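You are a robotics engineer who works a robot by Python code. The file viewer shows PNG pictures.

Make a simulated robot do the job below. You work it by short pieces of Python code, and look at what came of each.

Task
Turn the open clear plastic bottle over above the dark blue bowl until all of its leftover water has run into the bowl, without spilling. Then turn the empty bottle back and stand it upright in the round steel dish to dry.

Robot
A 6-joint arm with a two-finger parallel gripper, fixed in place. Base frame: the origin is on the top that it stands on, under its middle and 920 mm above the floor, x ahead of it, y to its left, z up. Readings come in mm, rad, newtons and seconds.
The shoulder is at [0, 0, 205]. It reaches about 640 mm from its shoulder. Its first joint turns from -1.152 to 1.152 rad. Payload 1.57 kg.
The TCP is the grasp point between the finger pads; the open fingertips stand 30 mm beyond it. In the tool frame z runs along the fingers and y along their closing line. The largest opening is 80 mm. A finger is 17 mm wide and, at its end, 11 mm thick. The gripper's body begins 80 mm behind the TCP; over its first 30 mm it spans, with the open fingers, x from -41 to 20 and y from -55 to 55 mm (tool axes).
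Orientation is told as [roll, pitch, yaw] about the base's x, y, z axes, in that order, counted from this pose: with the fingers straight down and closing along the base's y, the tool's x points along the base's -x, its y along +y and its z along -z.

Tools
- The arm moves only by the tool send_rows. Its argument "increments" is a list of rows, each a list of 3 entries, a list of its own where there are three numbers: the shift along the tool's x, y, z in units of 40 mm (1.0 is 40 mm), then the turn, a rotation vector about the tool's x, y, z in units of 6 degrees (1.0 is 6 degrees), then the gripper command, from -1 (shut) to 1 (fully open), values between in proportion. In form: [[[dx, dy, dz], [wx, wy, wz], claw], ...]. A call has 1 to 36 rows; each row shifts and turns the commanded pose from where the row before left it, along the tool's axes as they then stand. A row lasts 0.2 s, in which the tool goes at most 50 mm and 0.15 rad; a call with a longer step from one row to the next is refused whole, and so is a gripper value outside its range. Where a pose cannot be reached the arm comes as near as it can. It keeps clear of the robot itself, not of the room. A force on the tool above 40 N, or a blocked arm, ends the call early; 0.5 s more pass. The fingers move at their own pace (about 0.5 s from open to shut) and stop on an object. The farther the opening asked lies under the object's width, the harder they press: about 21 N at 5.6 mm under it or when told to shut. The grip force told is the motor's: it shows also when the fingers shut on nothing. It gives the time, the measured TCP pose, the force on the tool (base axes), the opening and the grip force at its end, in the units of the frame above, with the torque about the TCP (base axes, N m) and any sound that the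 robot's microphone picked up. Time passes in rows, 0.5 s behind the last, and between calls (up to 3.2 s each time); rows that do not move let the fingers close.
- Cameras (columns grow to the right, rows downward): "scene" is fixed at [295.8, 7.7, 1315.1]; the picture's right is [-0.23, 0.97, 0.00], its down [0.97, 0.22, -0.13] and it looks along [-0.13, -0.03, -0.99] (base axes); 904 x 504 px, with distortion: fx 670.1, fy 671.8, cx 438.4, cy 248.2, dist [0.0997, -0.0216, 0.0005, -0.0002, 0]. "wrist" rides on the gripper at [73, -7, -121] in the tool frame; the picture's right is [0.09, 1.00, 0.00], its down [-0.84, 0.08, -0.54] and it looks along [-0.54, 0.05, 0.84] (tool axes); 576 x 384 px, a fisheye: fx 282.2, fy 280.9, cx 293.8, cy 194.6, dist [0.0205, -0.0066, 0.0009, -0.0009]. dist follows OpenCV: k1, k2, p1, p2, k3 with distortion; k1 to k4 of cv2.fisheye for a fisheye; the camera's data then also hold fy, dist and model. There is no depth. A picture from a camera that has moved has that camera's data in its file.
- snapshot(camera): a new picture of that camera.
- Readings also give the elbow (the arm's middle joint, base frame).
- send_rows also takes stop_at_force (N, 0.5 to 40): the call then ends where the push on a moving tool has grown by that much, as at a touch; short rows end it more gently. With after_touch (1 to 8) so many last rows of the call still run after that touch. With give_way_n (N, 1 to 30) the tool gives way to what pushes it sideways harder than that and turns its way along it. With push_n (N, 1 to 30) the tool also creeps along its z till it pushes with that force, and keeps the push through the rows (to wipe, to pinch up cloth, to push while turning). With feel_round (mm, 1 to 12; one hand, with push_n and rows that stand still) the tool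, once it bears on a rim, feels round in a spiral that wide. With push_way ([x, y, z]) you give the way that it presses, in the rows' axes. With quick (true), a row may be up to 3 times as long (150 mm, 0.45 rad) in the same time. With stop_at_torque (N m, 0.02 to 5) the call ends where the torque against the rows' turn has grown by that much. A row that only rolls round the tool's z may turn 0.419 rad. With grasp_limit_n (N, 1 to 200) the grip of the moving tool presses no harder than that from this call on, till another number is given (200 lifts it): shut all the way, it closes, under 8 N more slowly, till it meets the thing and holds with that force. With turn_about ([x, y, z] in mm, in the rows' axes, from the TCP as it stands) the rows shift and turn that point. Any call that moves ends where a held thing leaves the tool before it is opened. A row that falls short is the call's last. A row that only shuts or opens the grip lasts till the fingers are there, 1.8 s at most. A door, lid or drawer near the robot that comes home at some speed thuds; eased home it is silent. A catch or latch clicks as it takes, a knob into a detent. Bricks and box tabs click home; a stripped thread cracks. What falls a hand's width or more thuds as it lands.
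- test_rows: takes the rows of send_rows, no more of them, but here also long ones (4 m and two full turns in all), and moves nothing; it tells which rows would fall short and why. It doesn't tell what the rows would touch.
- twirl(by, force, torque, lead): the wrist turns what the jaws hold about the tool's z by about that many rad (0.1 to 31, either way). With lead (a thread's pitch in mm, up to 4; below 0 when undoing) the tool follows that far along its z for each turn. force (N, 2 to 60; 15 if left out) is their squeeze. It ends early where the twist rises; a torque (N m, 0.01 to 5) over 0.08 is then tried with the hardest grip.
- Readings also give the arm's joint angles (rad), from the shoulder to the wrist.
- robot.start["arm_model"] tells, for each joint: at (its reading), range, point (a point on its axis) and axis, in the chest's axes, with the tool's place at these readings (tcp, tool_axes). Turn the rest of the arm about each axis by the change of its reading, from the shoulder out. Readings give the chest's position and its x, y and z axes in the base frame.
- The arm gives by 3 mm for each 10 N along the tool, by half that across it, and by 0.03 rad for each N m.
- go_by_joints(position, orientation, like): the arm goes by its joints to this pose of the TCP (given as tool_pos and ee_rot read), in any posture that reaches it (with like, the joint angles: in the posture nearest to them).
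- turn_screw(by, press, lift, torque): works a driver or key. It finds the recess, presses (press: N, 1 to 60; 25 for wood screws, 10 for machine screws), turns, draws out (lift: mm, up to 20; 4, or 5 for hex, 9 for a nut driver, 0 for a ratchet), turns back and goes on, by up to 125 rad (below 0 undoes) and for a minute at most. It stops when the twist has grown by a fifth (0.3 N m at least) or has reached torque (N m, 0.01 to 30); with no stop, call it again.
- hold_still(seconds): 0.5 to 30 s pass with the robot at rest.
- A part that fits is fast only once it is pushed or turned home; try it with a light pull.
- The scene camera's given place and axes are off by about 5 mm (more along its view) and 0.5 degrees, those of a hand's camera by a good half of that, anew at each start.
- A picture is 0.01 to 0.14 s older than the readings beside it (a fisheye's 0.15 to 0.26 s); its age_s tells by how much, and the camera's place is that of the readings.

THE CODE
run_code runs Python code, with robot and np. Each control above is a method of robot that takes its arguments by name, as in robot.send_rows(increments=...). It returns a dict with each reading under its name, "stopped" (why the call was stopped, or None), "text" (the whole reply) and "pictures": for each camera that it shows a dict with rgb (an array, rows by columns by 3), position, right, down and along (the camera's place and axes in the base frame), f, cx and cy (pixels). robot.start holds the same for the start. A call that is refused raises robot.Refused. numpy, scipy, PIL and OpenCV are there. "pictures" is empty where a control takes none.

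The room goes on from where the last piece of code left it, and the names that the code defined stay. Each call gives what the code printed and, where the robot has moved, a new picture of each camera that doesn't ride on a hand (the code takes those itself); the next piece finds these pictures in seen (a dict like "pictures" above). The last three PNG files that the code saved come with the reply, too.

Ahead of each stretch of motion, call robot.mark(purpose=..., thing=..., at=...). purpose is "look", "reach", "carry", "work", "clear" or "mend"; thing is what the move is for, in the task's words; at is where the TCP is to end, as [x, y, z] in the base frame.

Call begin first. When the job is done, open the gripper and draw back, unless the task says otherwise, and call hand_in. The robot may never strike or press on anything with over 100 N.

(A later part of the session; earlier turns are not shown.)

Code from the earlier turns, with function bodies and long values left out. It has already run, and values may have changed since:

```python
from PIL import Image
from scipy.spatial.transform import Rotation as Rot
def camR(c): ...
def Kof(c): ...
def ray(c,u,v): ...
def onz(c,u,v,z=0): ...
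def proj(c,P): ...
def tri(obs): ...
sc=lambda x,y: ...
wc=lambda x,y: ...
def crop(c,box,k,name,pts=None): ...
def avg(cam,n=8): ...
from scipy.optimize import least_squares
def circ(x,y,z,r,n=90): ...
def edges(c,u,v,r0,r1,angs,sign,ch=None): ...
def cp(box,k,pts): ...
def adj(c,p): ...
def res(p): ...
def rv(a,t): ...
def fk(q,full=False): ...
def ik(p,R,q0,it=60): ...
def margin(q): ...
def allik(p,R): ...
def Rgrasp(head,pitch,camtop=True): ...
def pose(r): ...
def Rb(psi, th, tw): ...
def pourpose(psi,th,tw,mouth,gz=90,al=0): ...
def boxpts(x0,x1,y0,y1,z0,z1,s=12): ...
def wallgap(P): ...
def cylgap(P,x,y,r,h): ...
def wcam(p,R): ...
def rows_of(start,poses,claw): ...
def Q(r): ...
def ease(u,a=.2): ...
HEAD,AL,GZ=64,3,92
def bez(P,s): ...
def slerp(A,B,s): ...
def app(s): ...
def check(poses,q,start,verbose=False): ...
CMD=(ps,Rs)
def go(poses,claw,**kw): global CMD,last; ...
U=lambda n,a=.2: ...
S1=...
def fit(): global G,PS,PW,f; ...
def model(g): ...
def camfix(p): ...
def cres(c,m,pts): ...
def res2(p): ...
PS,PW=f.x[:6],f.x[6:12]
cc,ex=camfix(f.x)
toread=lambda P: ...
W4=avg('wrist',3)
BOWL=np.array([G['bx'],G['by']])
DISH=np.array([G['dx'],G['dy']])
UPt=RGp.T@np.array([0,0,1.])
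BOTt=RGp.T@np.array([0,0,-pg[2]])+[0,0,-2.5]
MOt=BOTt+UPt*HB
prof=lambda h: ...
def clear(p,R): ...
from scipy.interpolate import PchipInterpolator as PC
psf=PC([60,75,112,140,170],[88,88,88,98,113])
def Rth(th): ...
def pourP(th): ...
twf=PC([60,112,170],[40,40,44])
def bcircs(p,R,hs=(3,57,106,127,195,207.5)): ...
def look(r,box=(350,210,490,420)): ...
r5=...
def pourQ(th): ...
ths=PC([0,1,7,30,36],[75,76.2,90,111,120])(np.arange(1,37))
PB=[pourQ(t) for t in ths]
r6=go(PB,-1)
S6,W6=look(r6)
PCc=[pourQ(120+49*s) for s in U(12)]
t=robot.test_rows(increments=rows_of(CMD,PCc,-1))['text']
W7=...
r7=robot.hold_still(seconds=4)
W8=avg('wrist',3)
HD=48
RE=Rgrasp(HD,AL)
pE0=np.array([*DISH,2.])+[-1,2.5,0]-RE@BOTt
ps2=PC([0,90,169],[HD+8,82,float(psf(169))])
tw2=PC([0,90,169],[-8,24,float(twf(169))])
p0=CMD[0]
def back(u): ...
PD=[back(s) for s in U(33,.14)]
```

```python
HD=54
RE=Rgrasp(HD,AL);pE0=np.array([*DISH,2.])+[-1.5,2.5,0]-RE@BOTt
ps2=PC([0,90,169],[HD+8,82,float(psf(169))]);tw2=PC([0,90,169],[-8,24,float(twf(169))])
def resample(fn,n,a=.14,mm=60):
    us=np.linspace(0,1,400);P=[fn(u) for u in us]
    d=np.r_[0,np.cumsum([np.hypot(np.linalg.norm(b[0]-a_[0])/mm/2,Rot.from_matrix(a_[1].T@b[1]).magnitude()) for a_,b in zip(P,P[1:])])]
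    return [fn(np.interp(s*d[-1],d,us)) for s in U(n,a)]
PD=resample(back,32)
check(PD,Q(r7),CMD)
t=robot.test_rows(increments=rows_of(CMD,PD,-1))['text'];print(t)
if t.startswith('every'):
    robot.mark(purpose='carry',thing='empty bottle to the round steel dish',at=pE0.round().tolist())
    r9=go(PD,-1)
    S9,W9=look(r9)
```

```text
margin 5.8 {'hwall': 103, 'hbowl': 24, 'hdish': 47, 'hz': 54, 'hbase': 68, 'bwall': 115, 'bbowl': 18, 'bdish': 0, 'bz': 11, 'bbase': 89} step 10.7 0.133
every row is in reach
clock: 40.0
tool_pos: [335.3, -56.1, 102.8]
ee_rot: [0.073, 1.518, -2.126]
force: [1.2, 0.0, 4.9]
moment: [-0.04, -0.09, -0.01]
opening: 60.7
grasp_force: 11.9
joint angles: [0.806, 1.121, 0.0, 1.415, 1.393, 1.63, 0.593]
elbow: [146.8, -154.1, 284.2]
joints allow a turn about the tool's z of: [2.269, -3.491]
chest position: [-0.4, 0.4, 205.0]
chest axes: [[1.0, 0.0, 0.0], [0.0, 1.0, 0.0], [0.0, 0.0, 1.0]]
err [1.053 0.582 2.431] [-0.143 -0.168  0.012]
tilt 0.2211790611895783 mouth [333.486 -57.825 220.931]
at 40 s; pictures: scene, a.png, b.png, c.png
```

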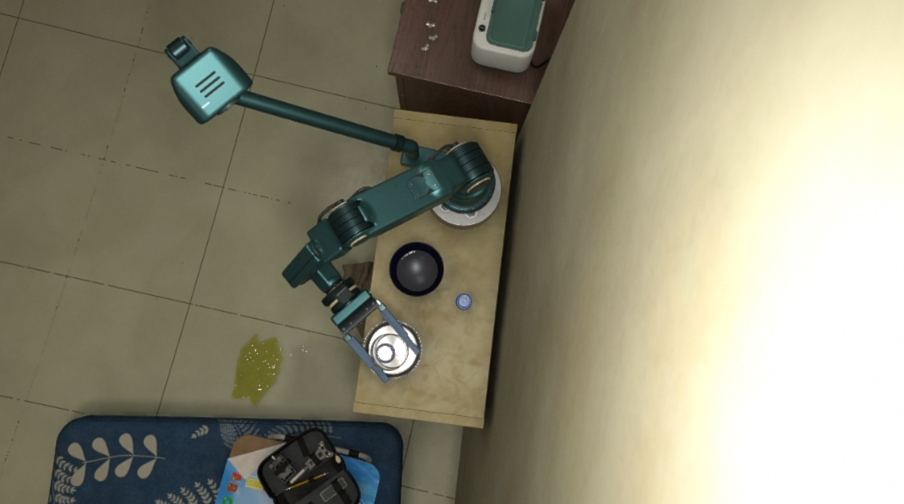

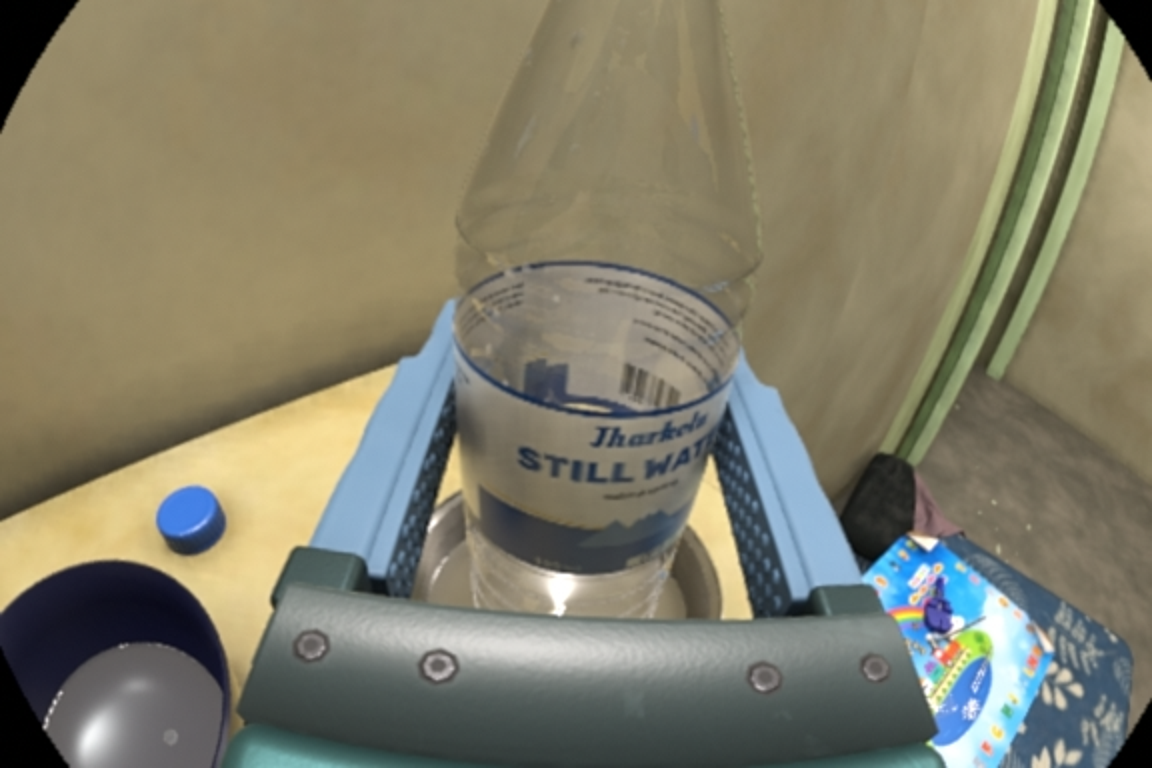

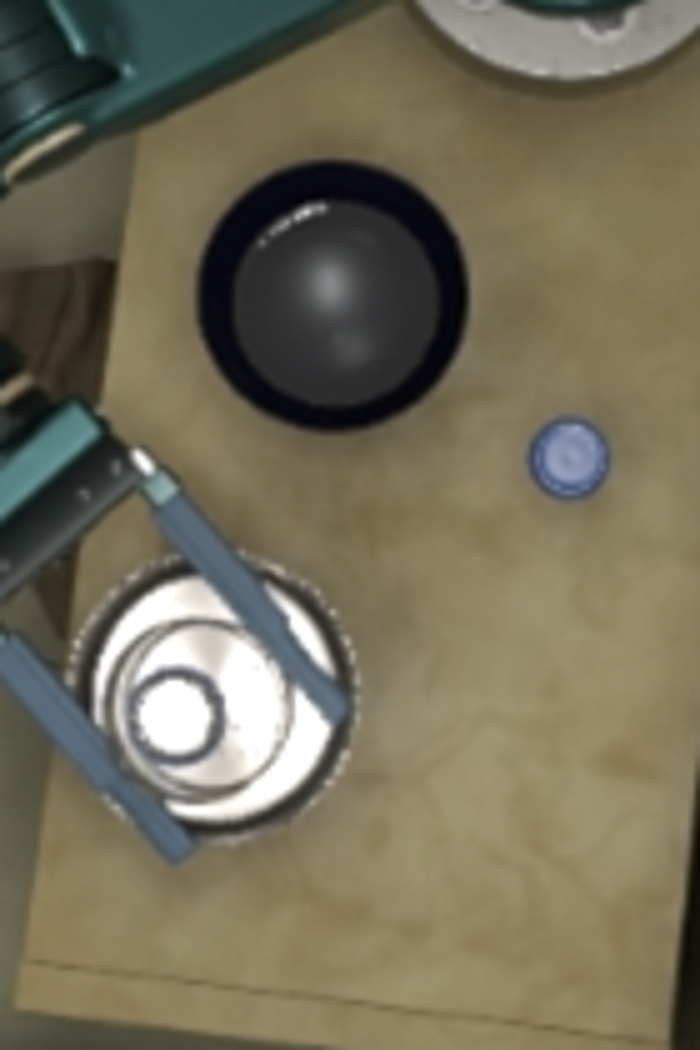

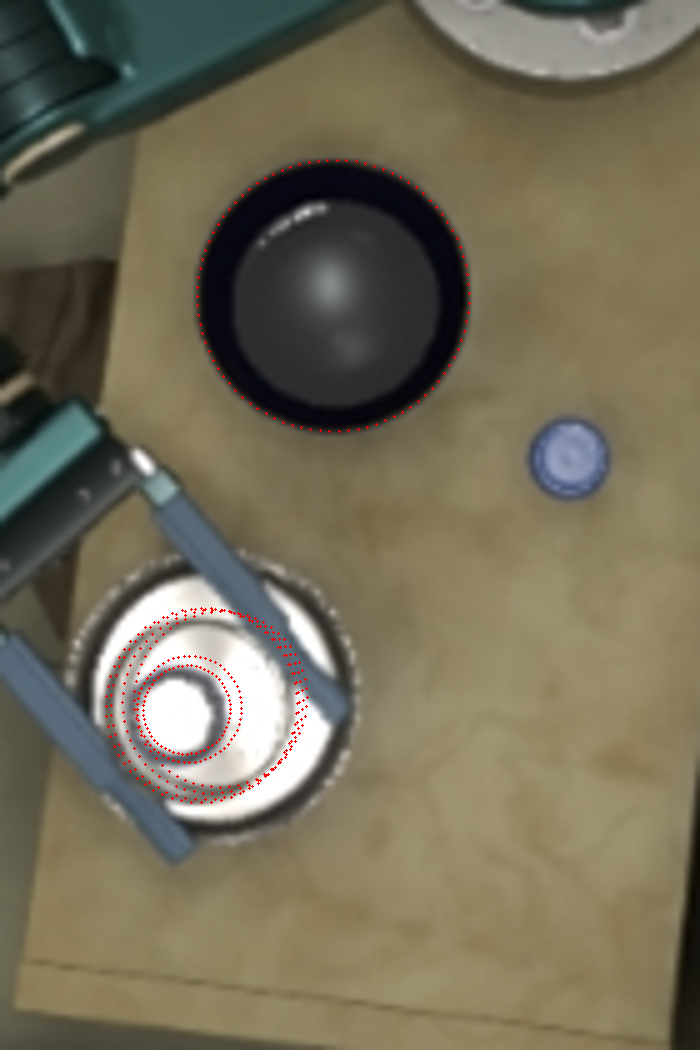

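```python
r10=robot.hold_still(seconds=1);print(r10['text'])
print(tri([(cc['W0'],*cp((200,0),6,[(337,865)])[0]),(adj(W6,PW),*wc(307,196))]))
c6=adj(W6,PW)
rim=cp((0,0),2,[(177,265),(190,305),(245,329),(320,312),(400,260),(450,195),(459,150),(430,102),(370,88),(300,104),(230,155),(190,215)])
print(least_squares(lambda v:np.r_[cres(c6,v,rim),(v[3]-56.2)*3],[334,-61,21,56]).x)
```

```text
clock: 41.0
tool_pos: [335.3, -56.1, 102.8]
ee_rot: [0.068, 1.517, -2.127]
force: [0.8, 0.1, 5.0]
mean force: [0.63, 0.03, 5.63]
moment: [-0.06, -0.09, 0.02]
opening: 60.7
grasp_force: 12.3
joint angles: [0.806, 1.119, 0.0, 1.415, 1.393, 1.628, 0.593]
elbow: [146.8, -154.1, 284.2]
chest position: [-0.4, 0.4, 205.0]
chest axes: [[1.0, 0.0, 0.0], [0.0, 1.0, 0.0], [0.0, 0.0, 1.0]]
(array([330.86 , -60.781,  16.016]), [np.float64(1.8094029414651616), np.float64(1.8094029414651946)])
[336.487 -58.348  27.958  56.2  ]
at 41 s; pictures: scene
```

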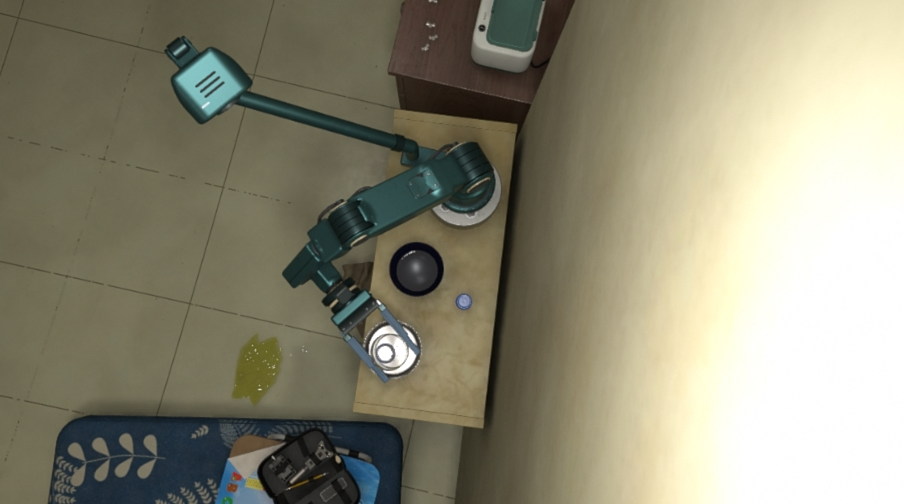

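```python
T=(CMD[0]+[0,0,1.0],CMD[1])
pR=T[0]-RE[:,2]*95+[0,0,60]
robot.mark(purpose='clear',thing='empty bottle in the round steel dish',at=pR.round().tolist())
r11=go([T]*4,[-1,.62,.85,1])
S11,W11=look(r11)
PR=[(bez([T[0],T[0]-RE[:,2]*55+[0,0,8],pR],s),RE) for s in U(10,.3)]
check(PR,Q(r11),CMD)
print(robot.test_rows(increments=rows_of(CMD,PR,1))['text'])
```

```text
clock: 42.0
tool_pos: [335.4, -57.3, 103.1]
ee_rot: [0.077, 1.516, -2.119]
force: [0.0, -0.1, 0.2]
mean force: [-0.11, -0.35, 0.14]
moment: [-0.04, 0.01, 0.02]
opening: 80.0
grasp_force: 0.1
joint angles: [0.806, 1.124, 0.0, 1.414, 1.393, 1.628, 0.59]
elbow: [147.6, -152.2, 282.9]
joints allow a turn about the tool's z of: [2.269, -3.491]
chest position: [-0.4, 0.4, 205.0]
chest axes: [[1.0, 0.0, 0.0], [0.0, 1.0, 0.0], [0.0, 0.0, 1.0]]
err [ 1.153 -0.618  1.731] [-0.247 -0.119  0.185]
tilt 0.2743188647349682 mouth [333.693 -58.815 221.235]
margin 2.7 {'hwall': 134, 'hbowl': 25, 'hdish': 49, 'hz': 56, 'hbase': 169, 'bwall': 155, 'bbowl': 46, 'bdish': 0, 'bz': 13, 'bbase': 200} step 17.4 0.0
every row is in reach
at 42 s; pictures: scene, a.png, b.png, c.png
```

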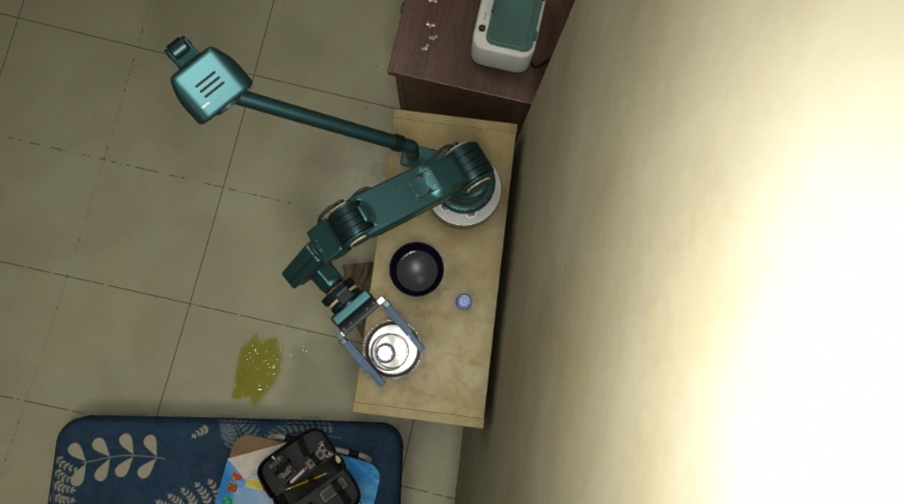

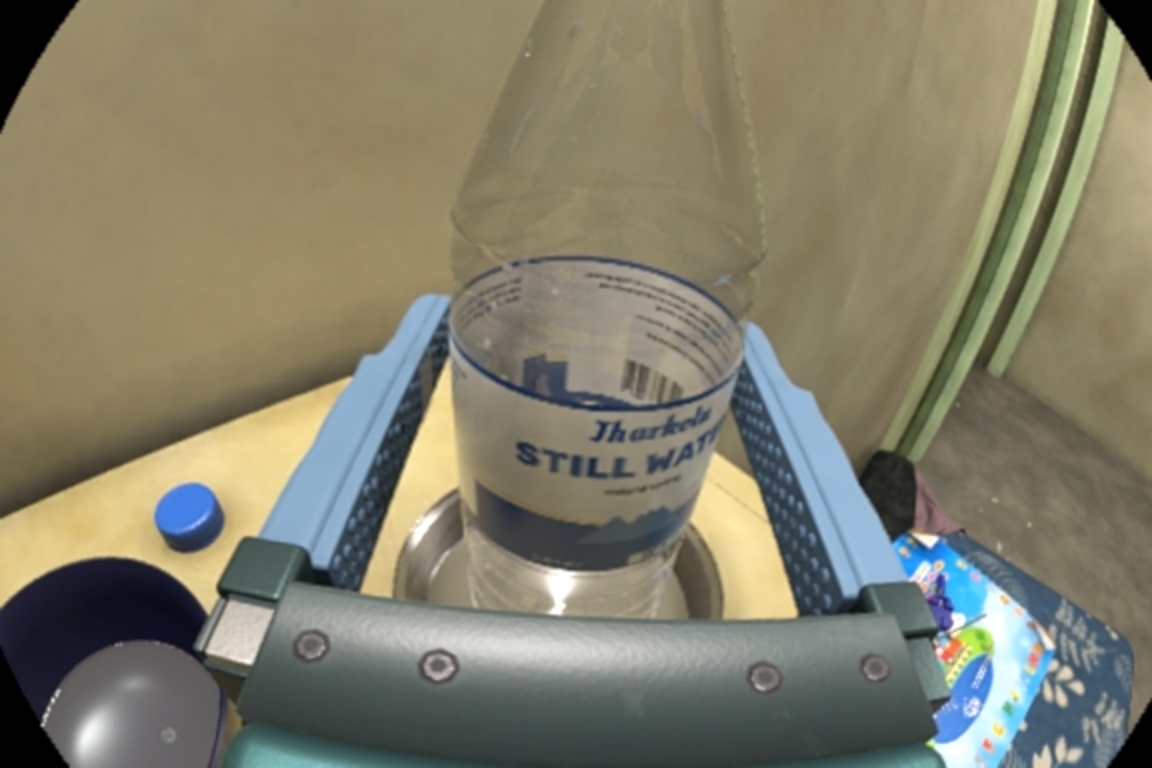

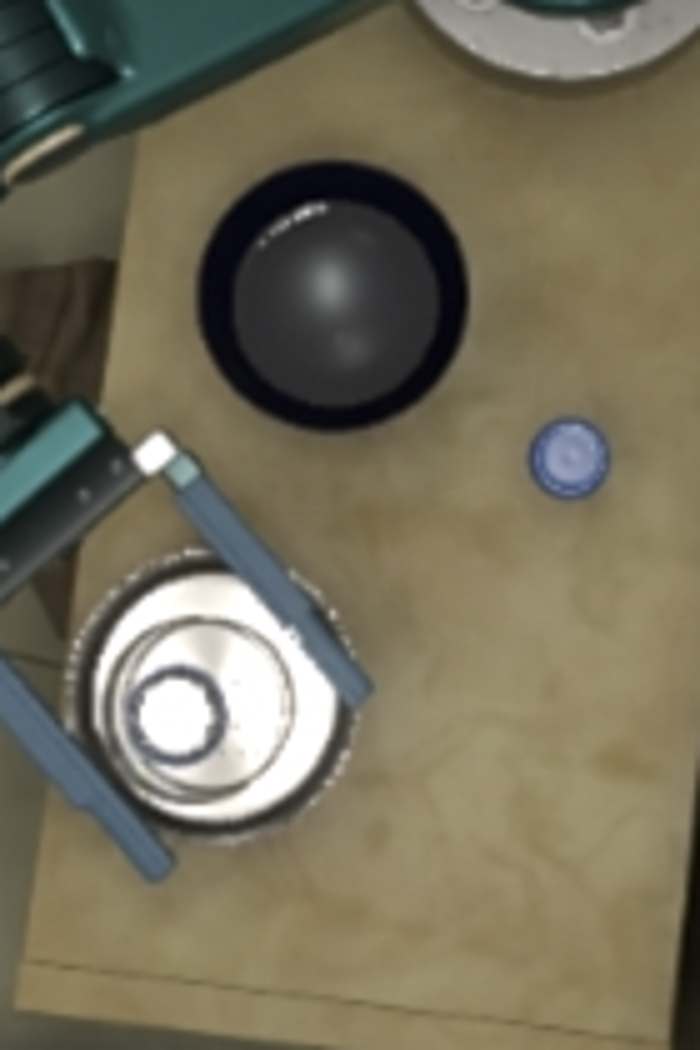

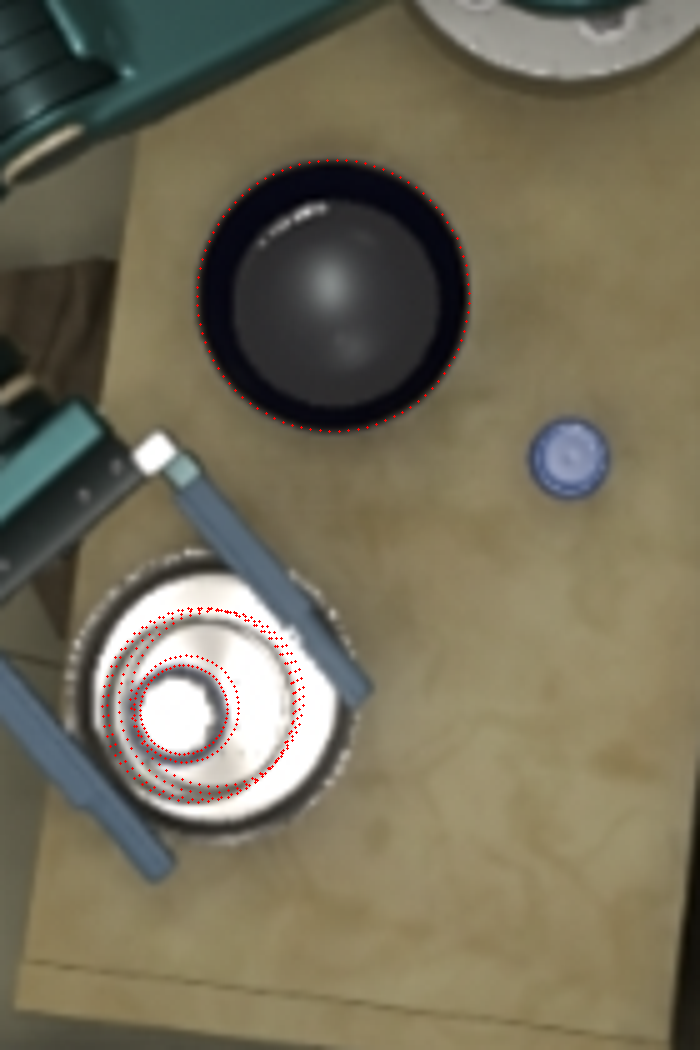

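```python
robot.mark(purpose='clear',thing='empty bottle in the round steel dish',at=pR.round().tolist())
r12=go(PR,1)
S12=avg('scene',3);W12=avg('wrist',3)
crop(W12,(0,0,576,384),2,'a.png')
Image.fromarray(np.hstack([s['rgb'][210:435,345:505] for s in (S1,S12)])).resize((1600,1125),Image.BICUBIC).save('b.png')
```

```text
clock: 44.4
tool_pos: [278.9, -133.9, 167.9]
ee_rot: [0.07, 1.516, -2.129]
force: [-0.1, -0.9, -0.2]
moment: [-0.03, -0.01, -0.03]
opening: 80.0
grasp_force: 0.1
joint angles: [1.068, 0.977, 0.0, 1.271, 1.241, 1.873, 0.826]
elbow: [95.6, -175.5, 310.5]
joints allow a turn about the tool's z of: [2.094, -3.84]
chest position: [-0.4, 0.4, 205.0]
chest axes: [[1.0, 0.0, 0.0], [0.0, 1.0, 0.0], [0.0, 0.0, 1.0]]
err [ 0.416 -0.467  1.559] [-0.236 -0.1    0.012]
at 44 s; pictures: scene, a.png, b.png
```

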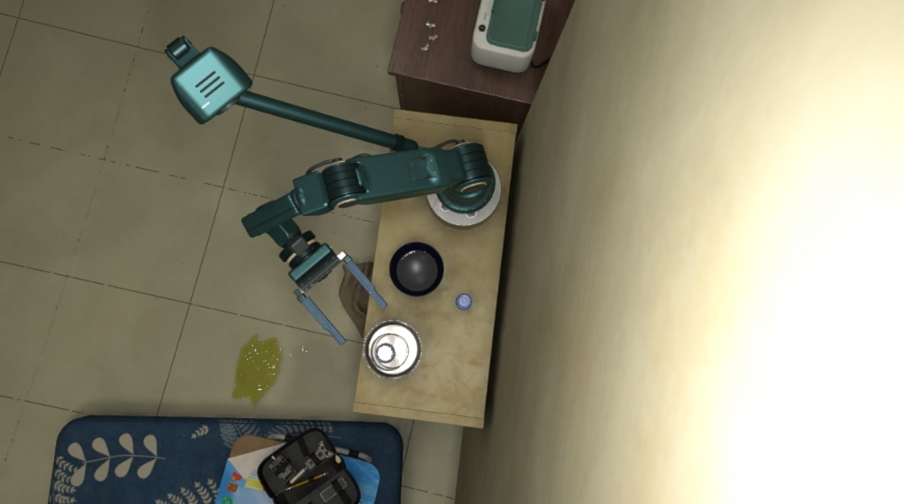

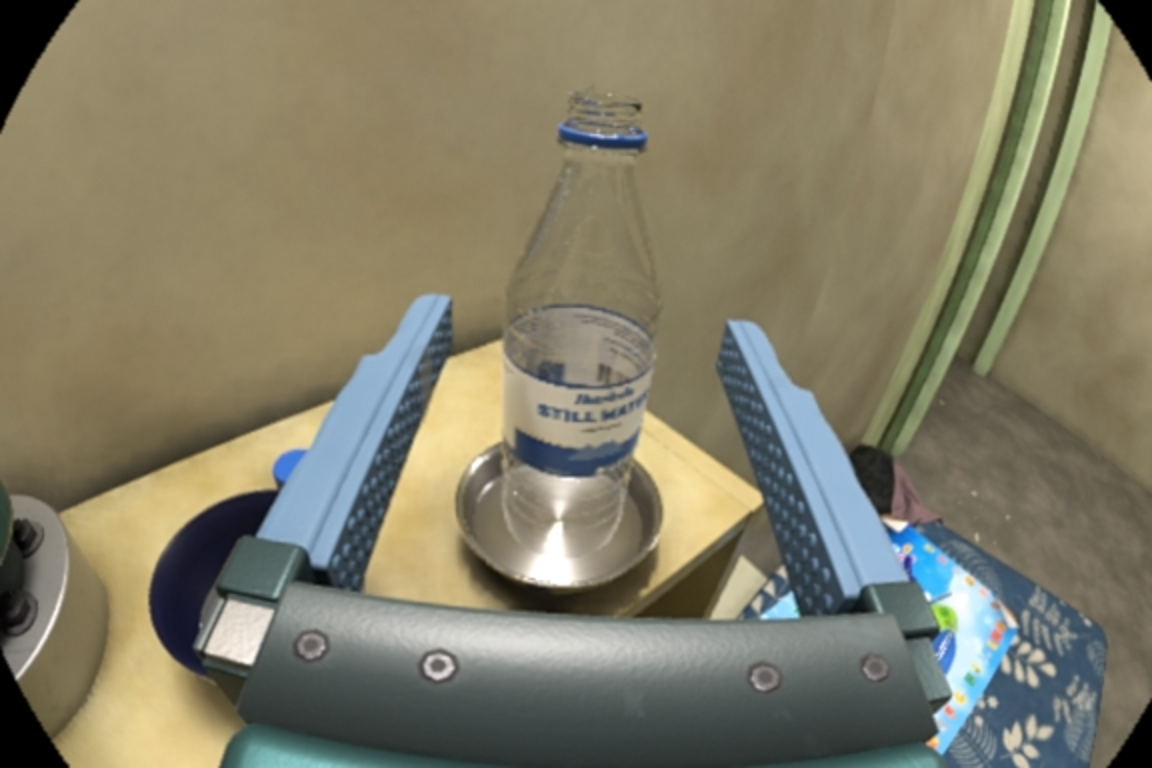

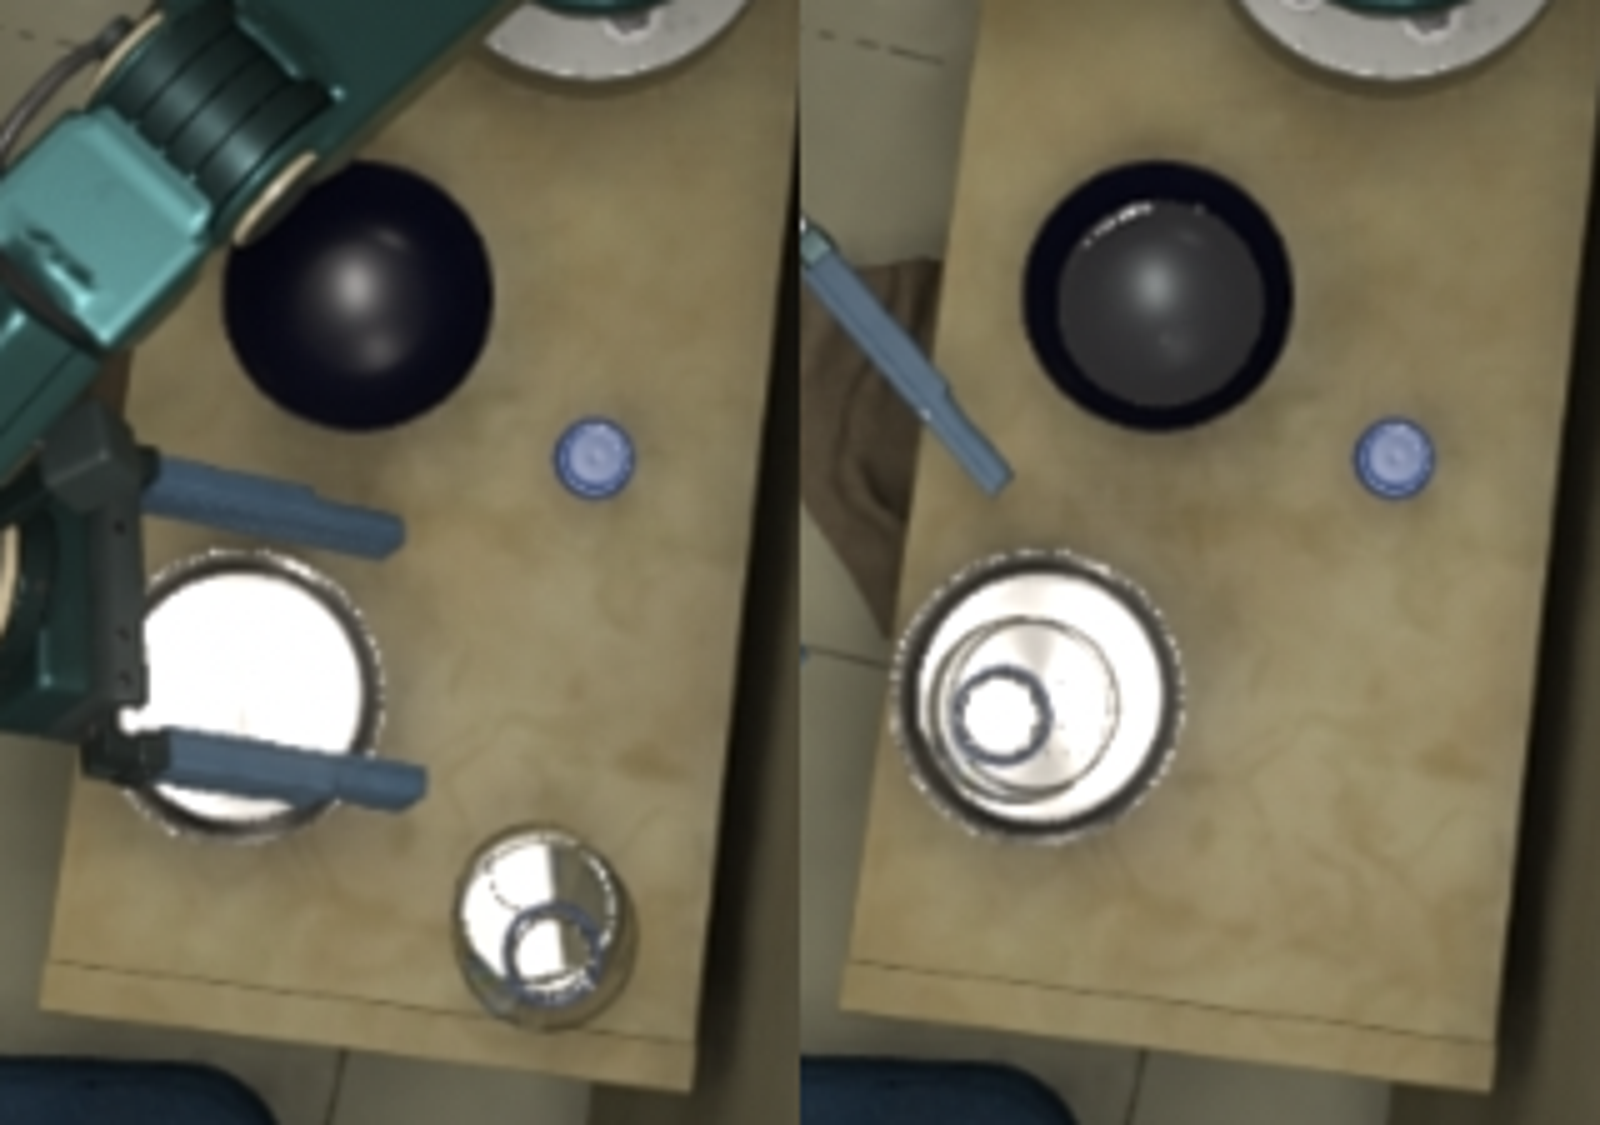

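Request:
hand_in()

```text
Handed in.
```

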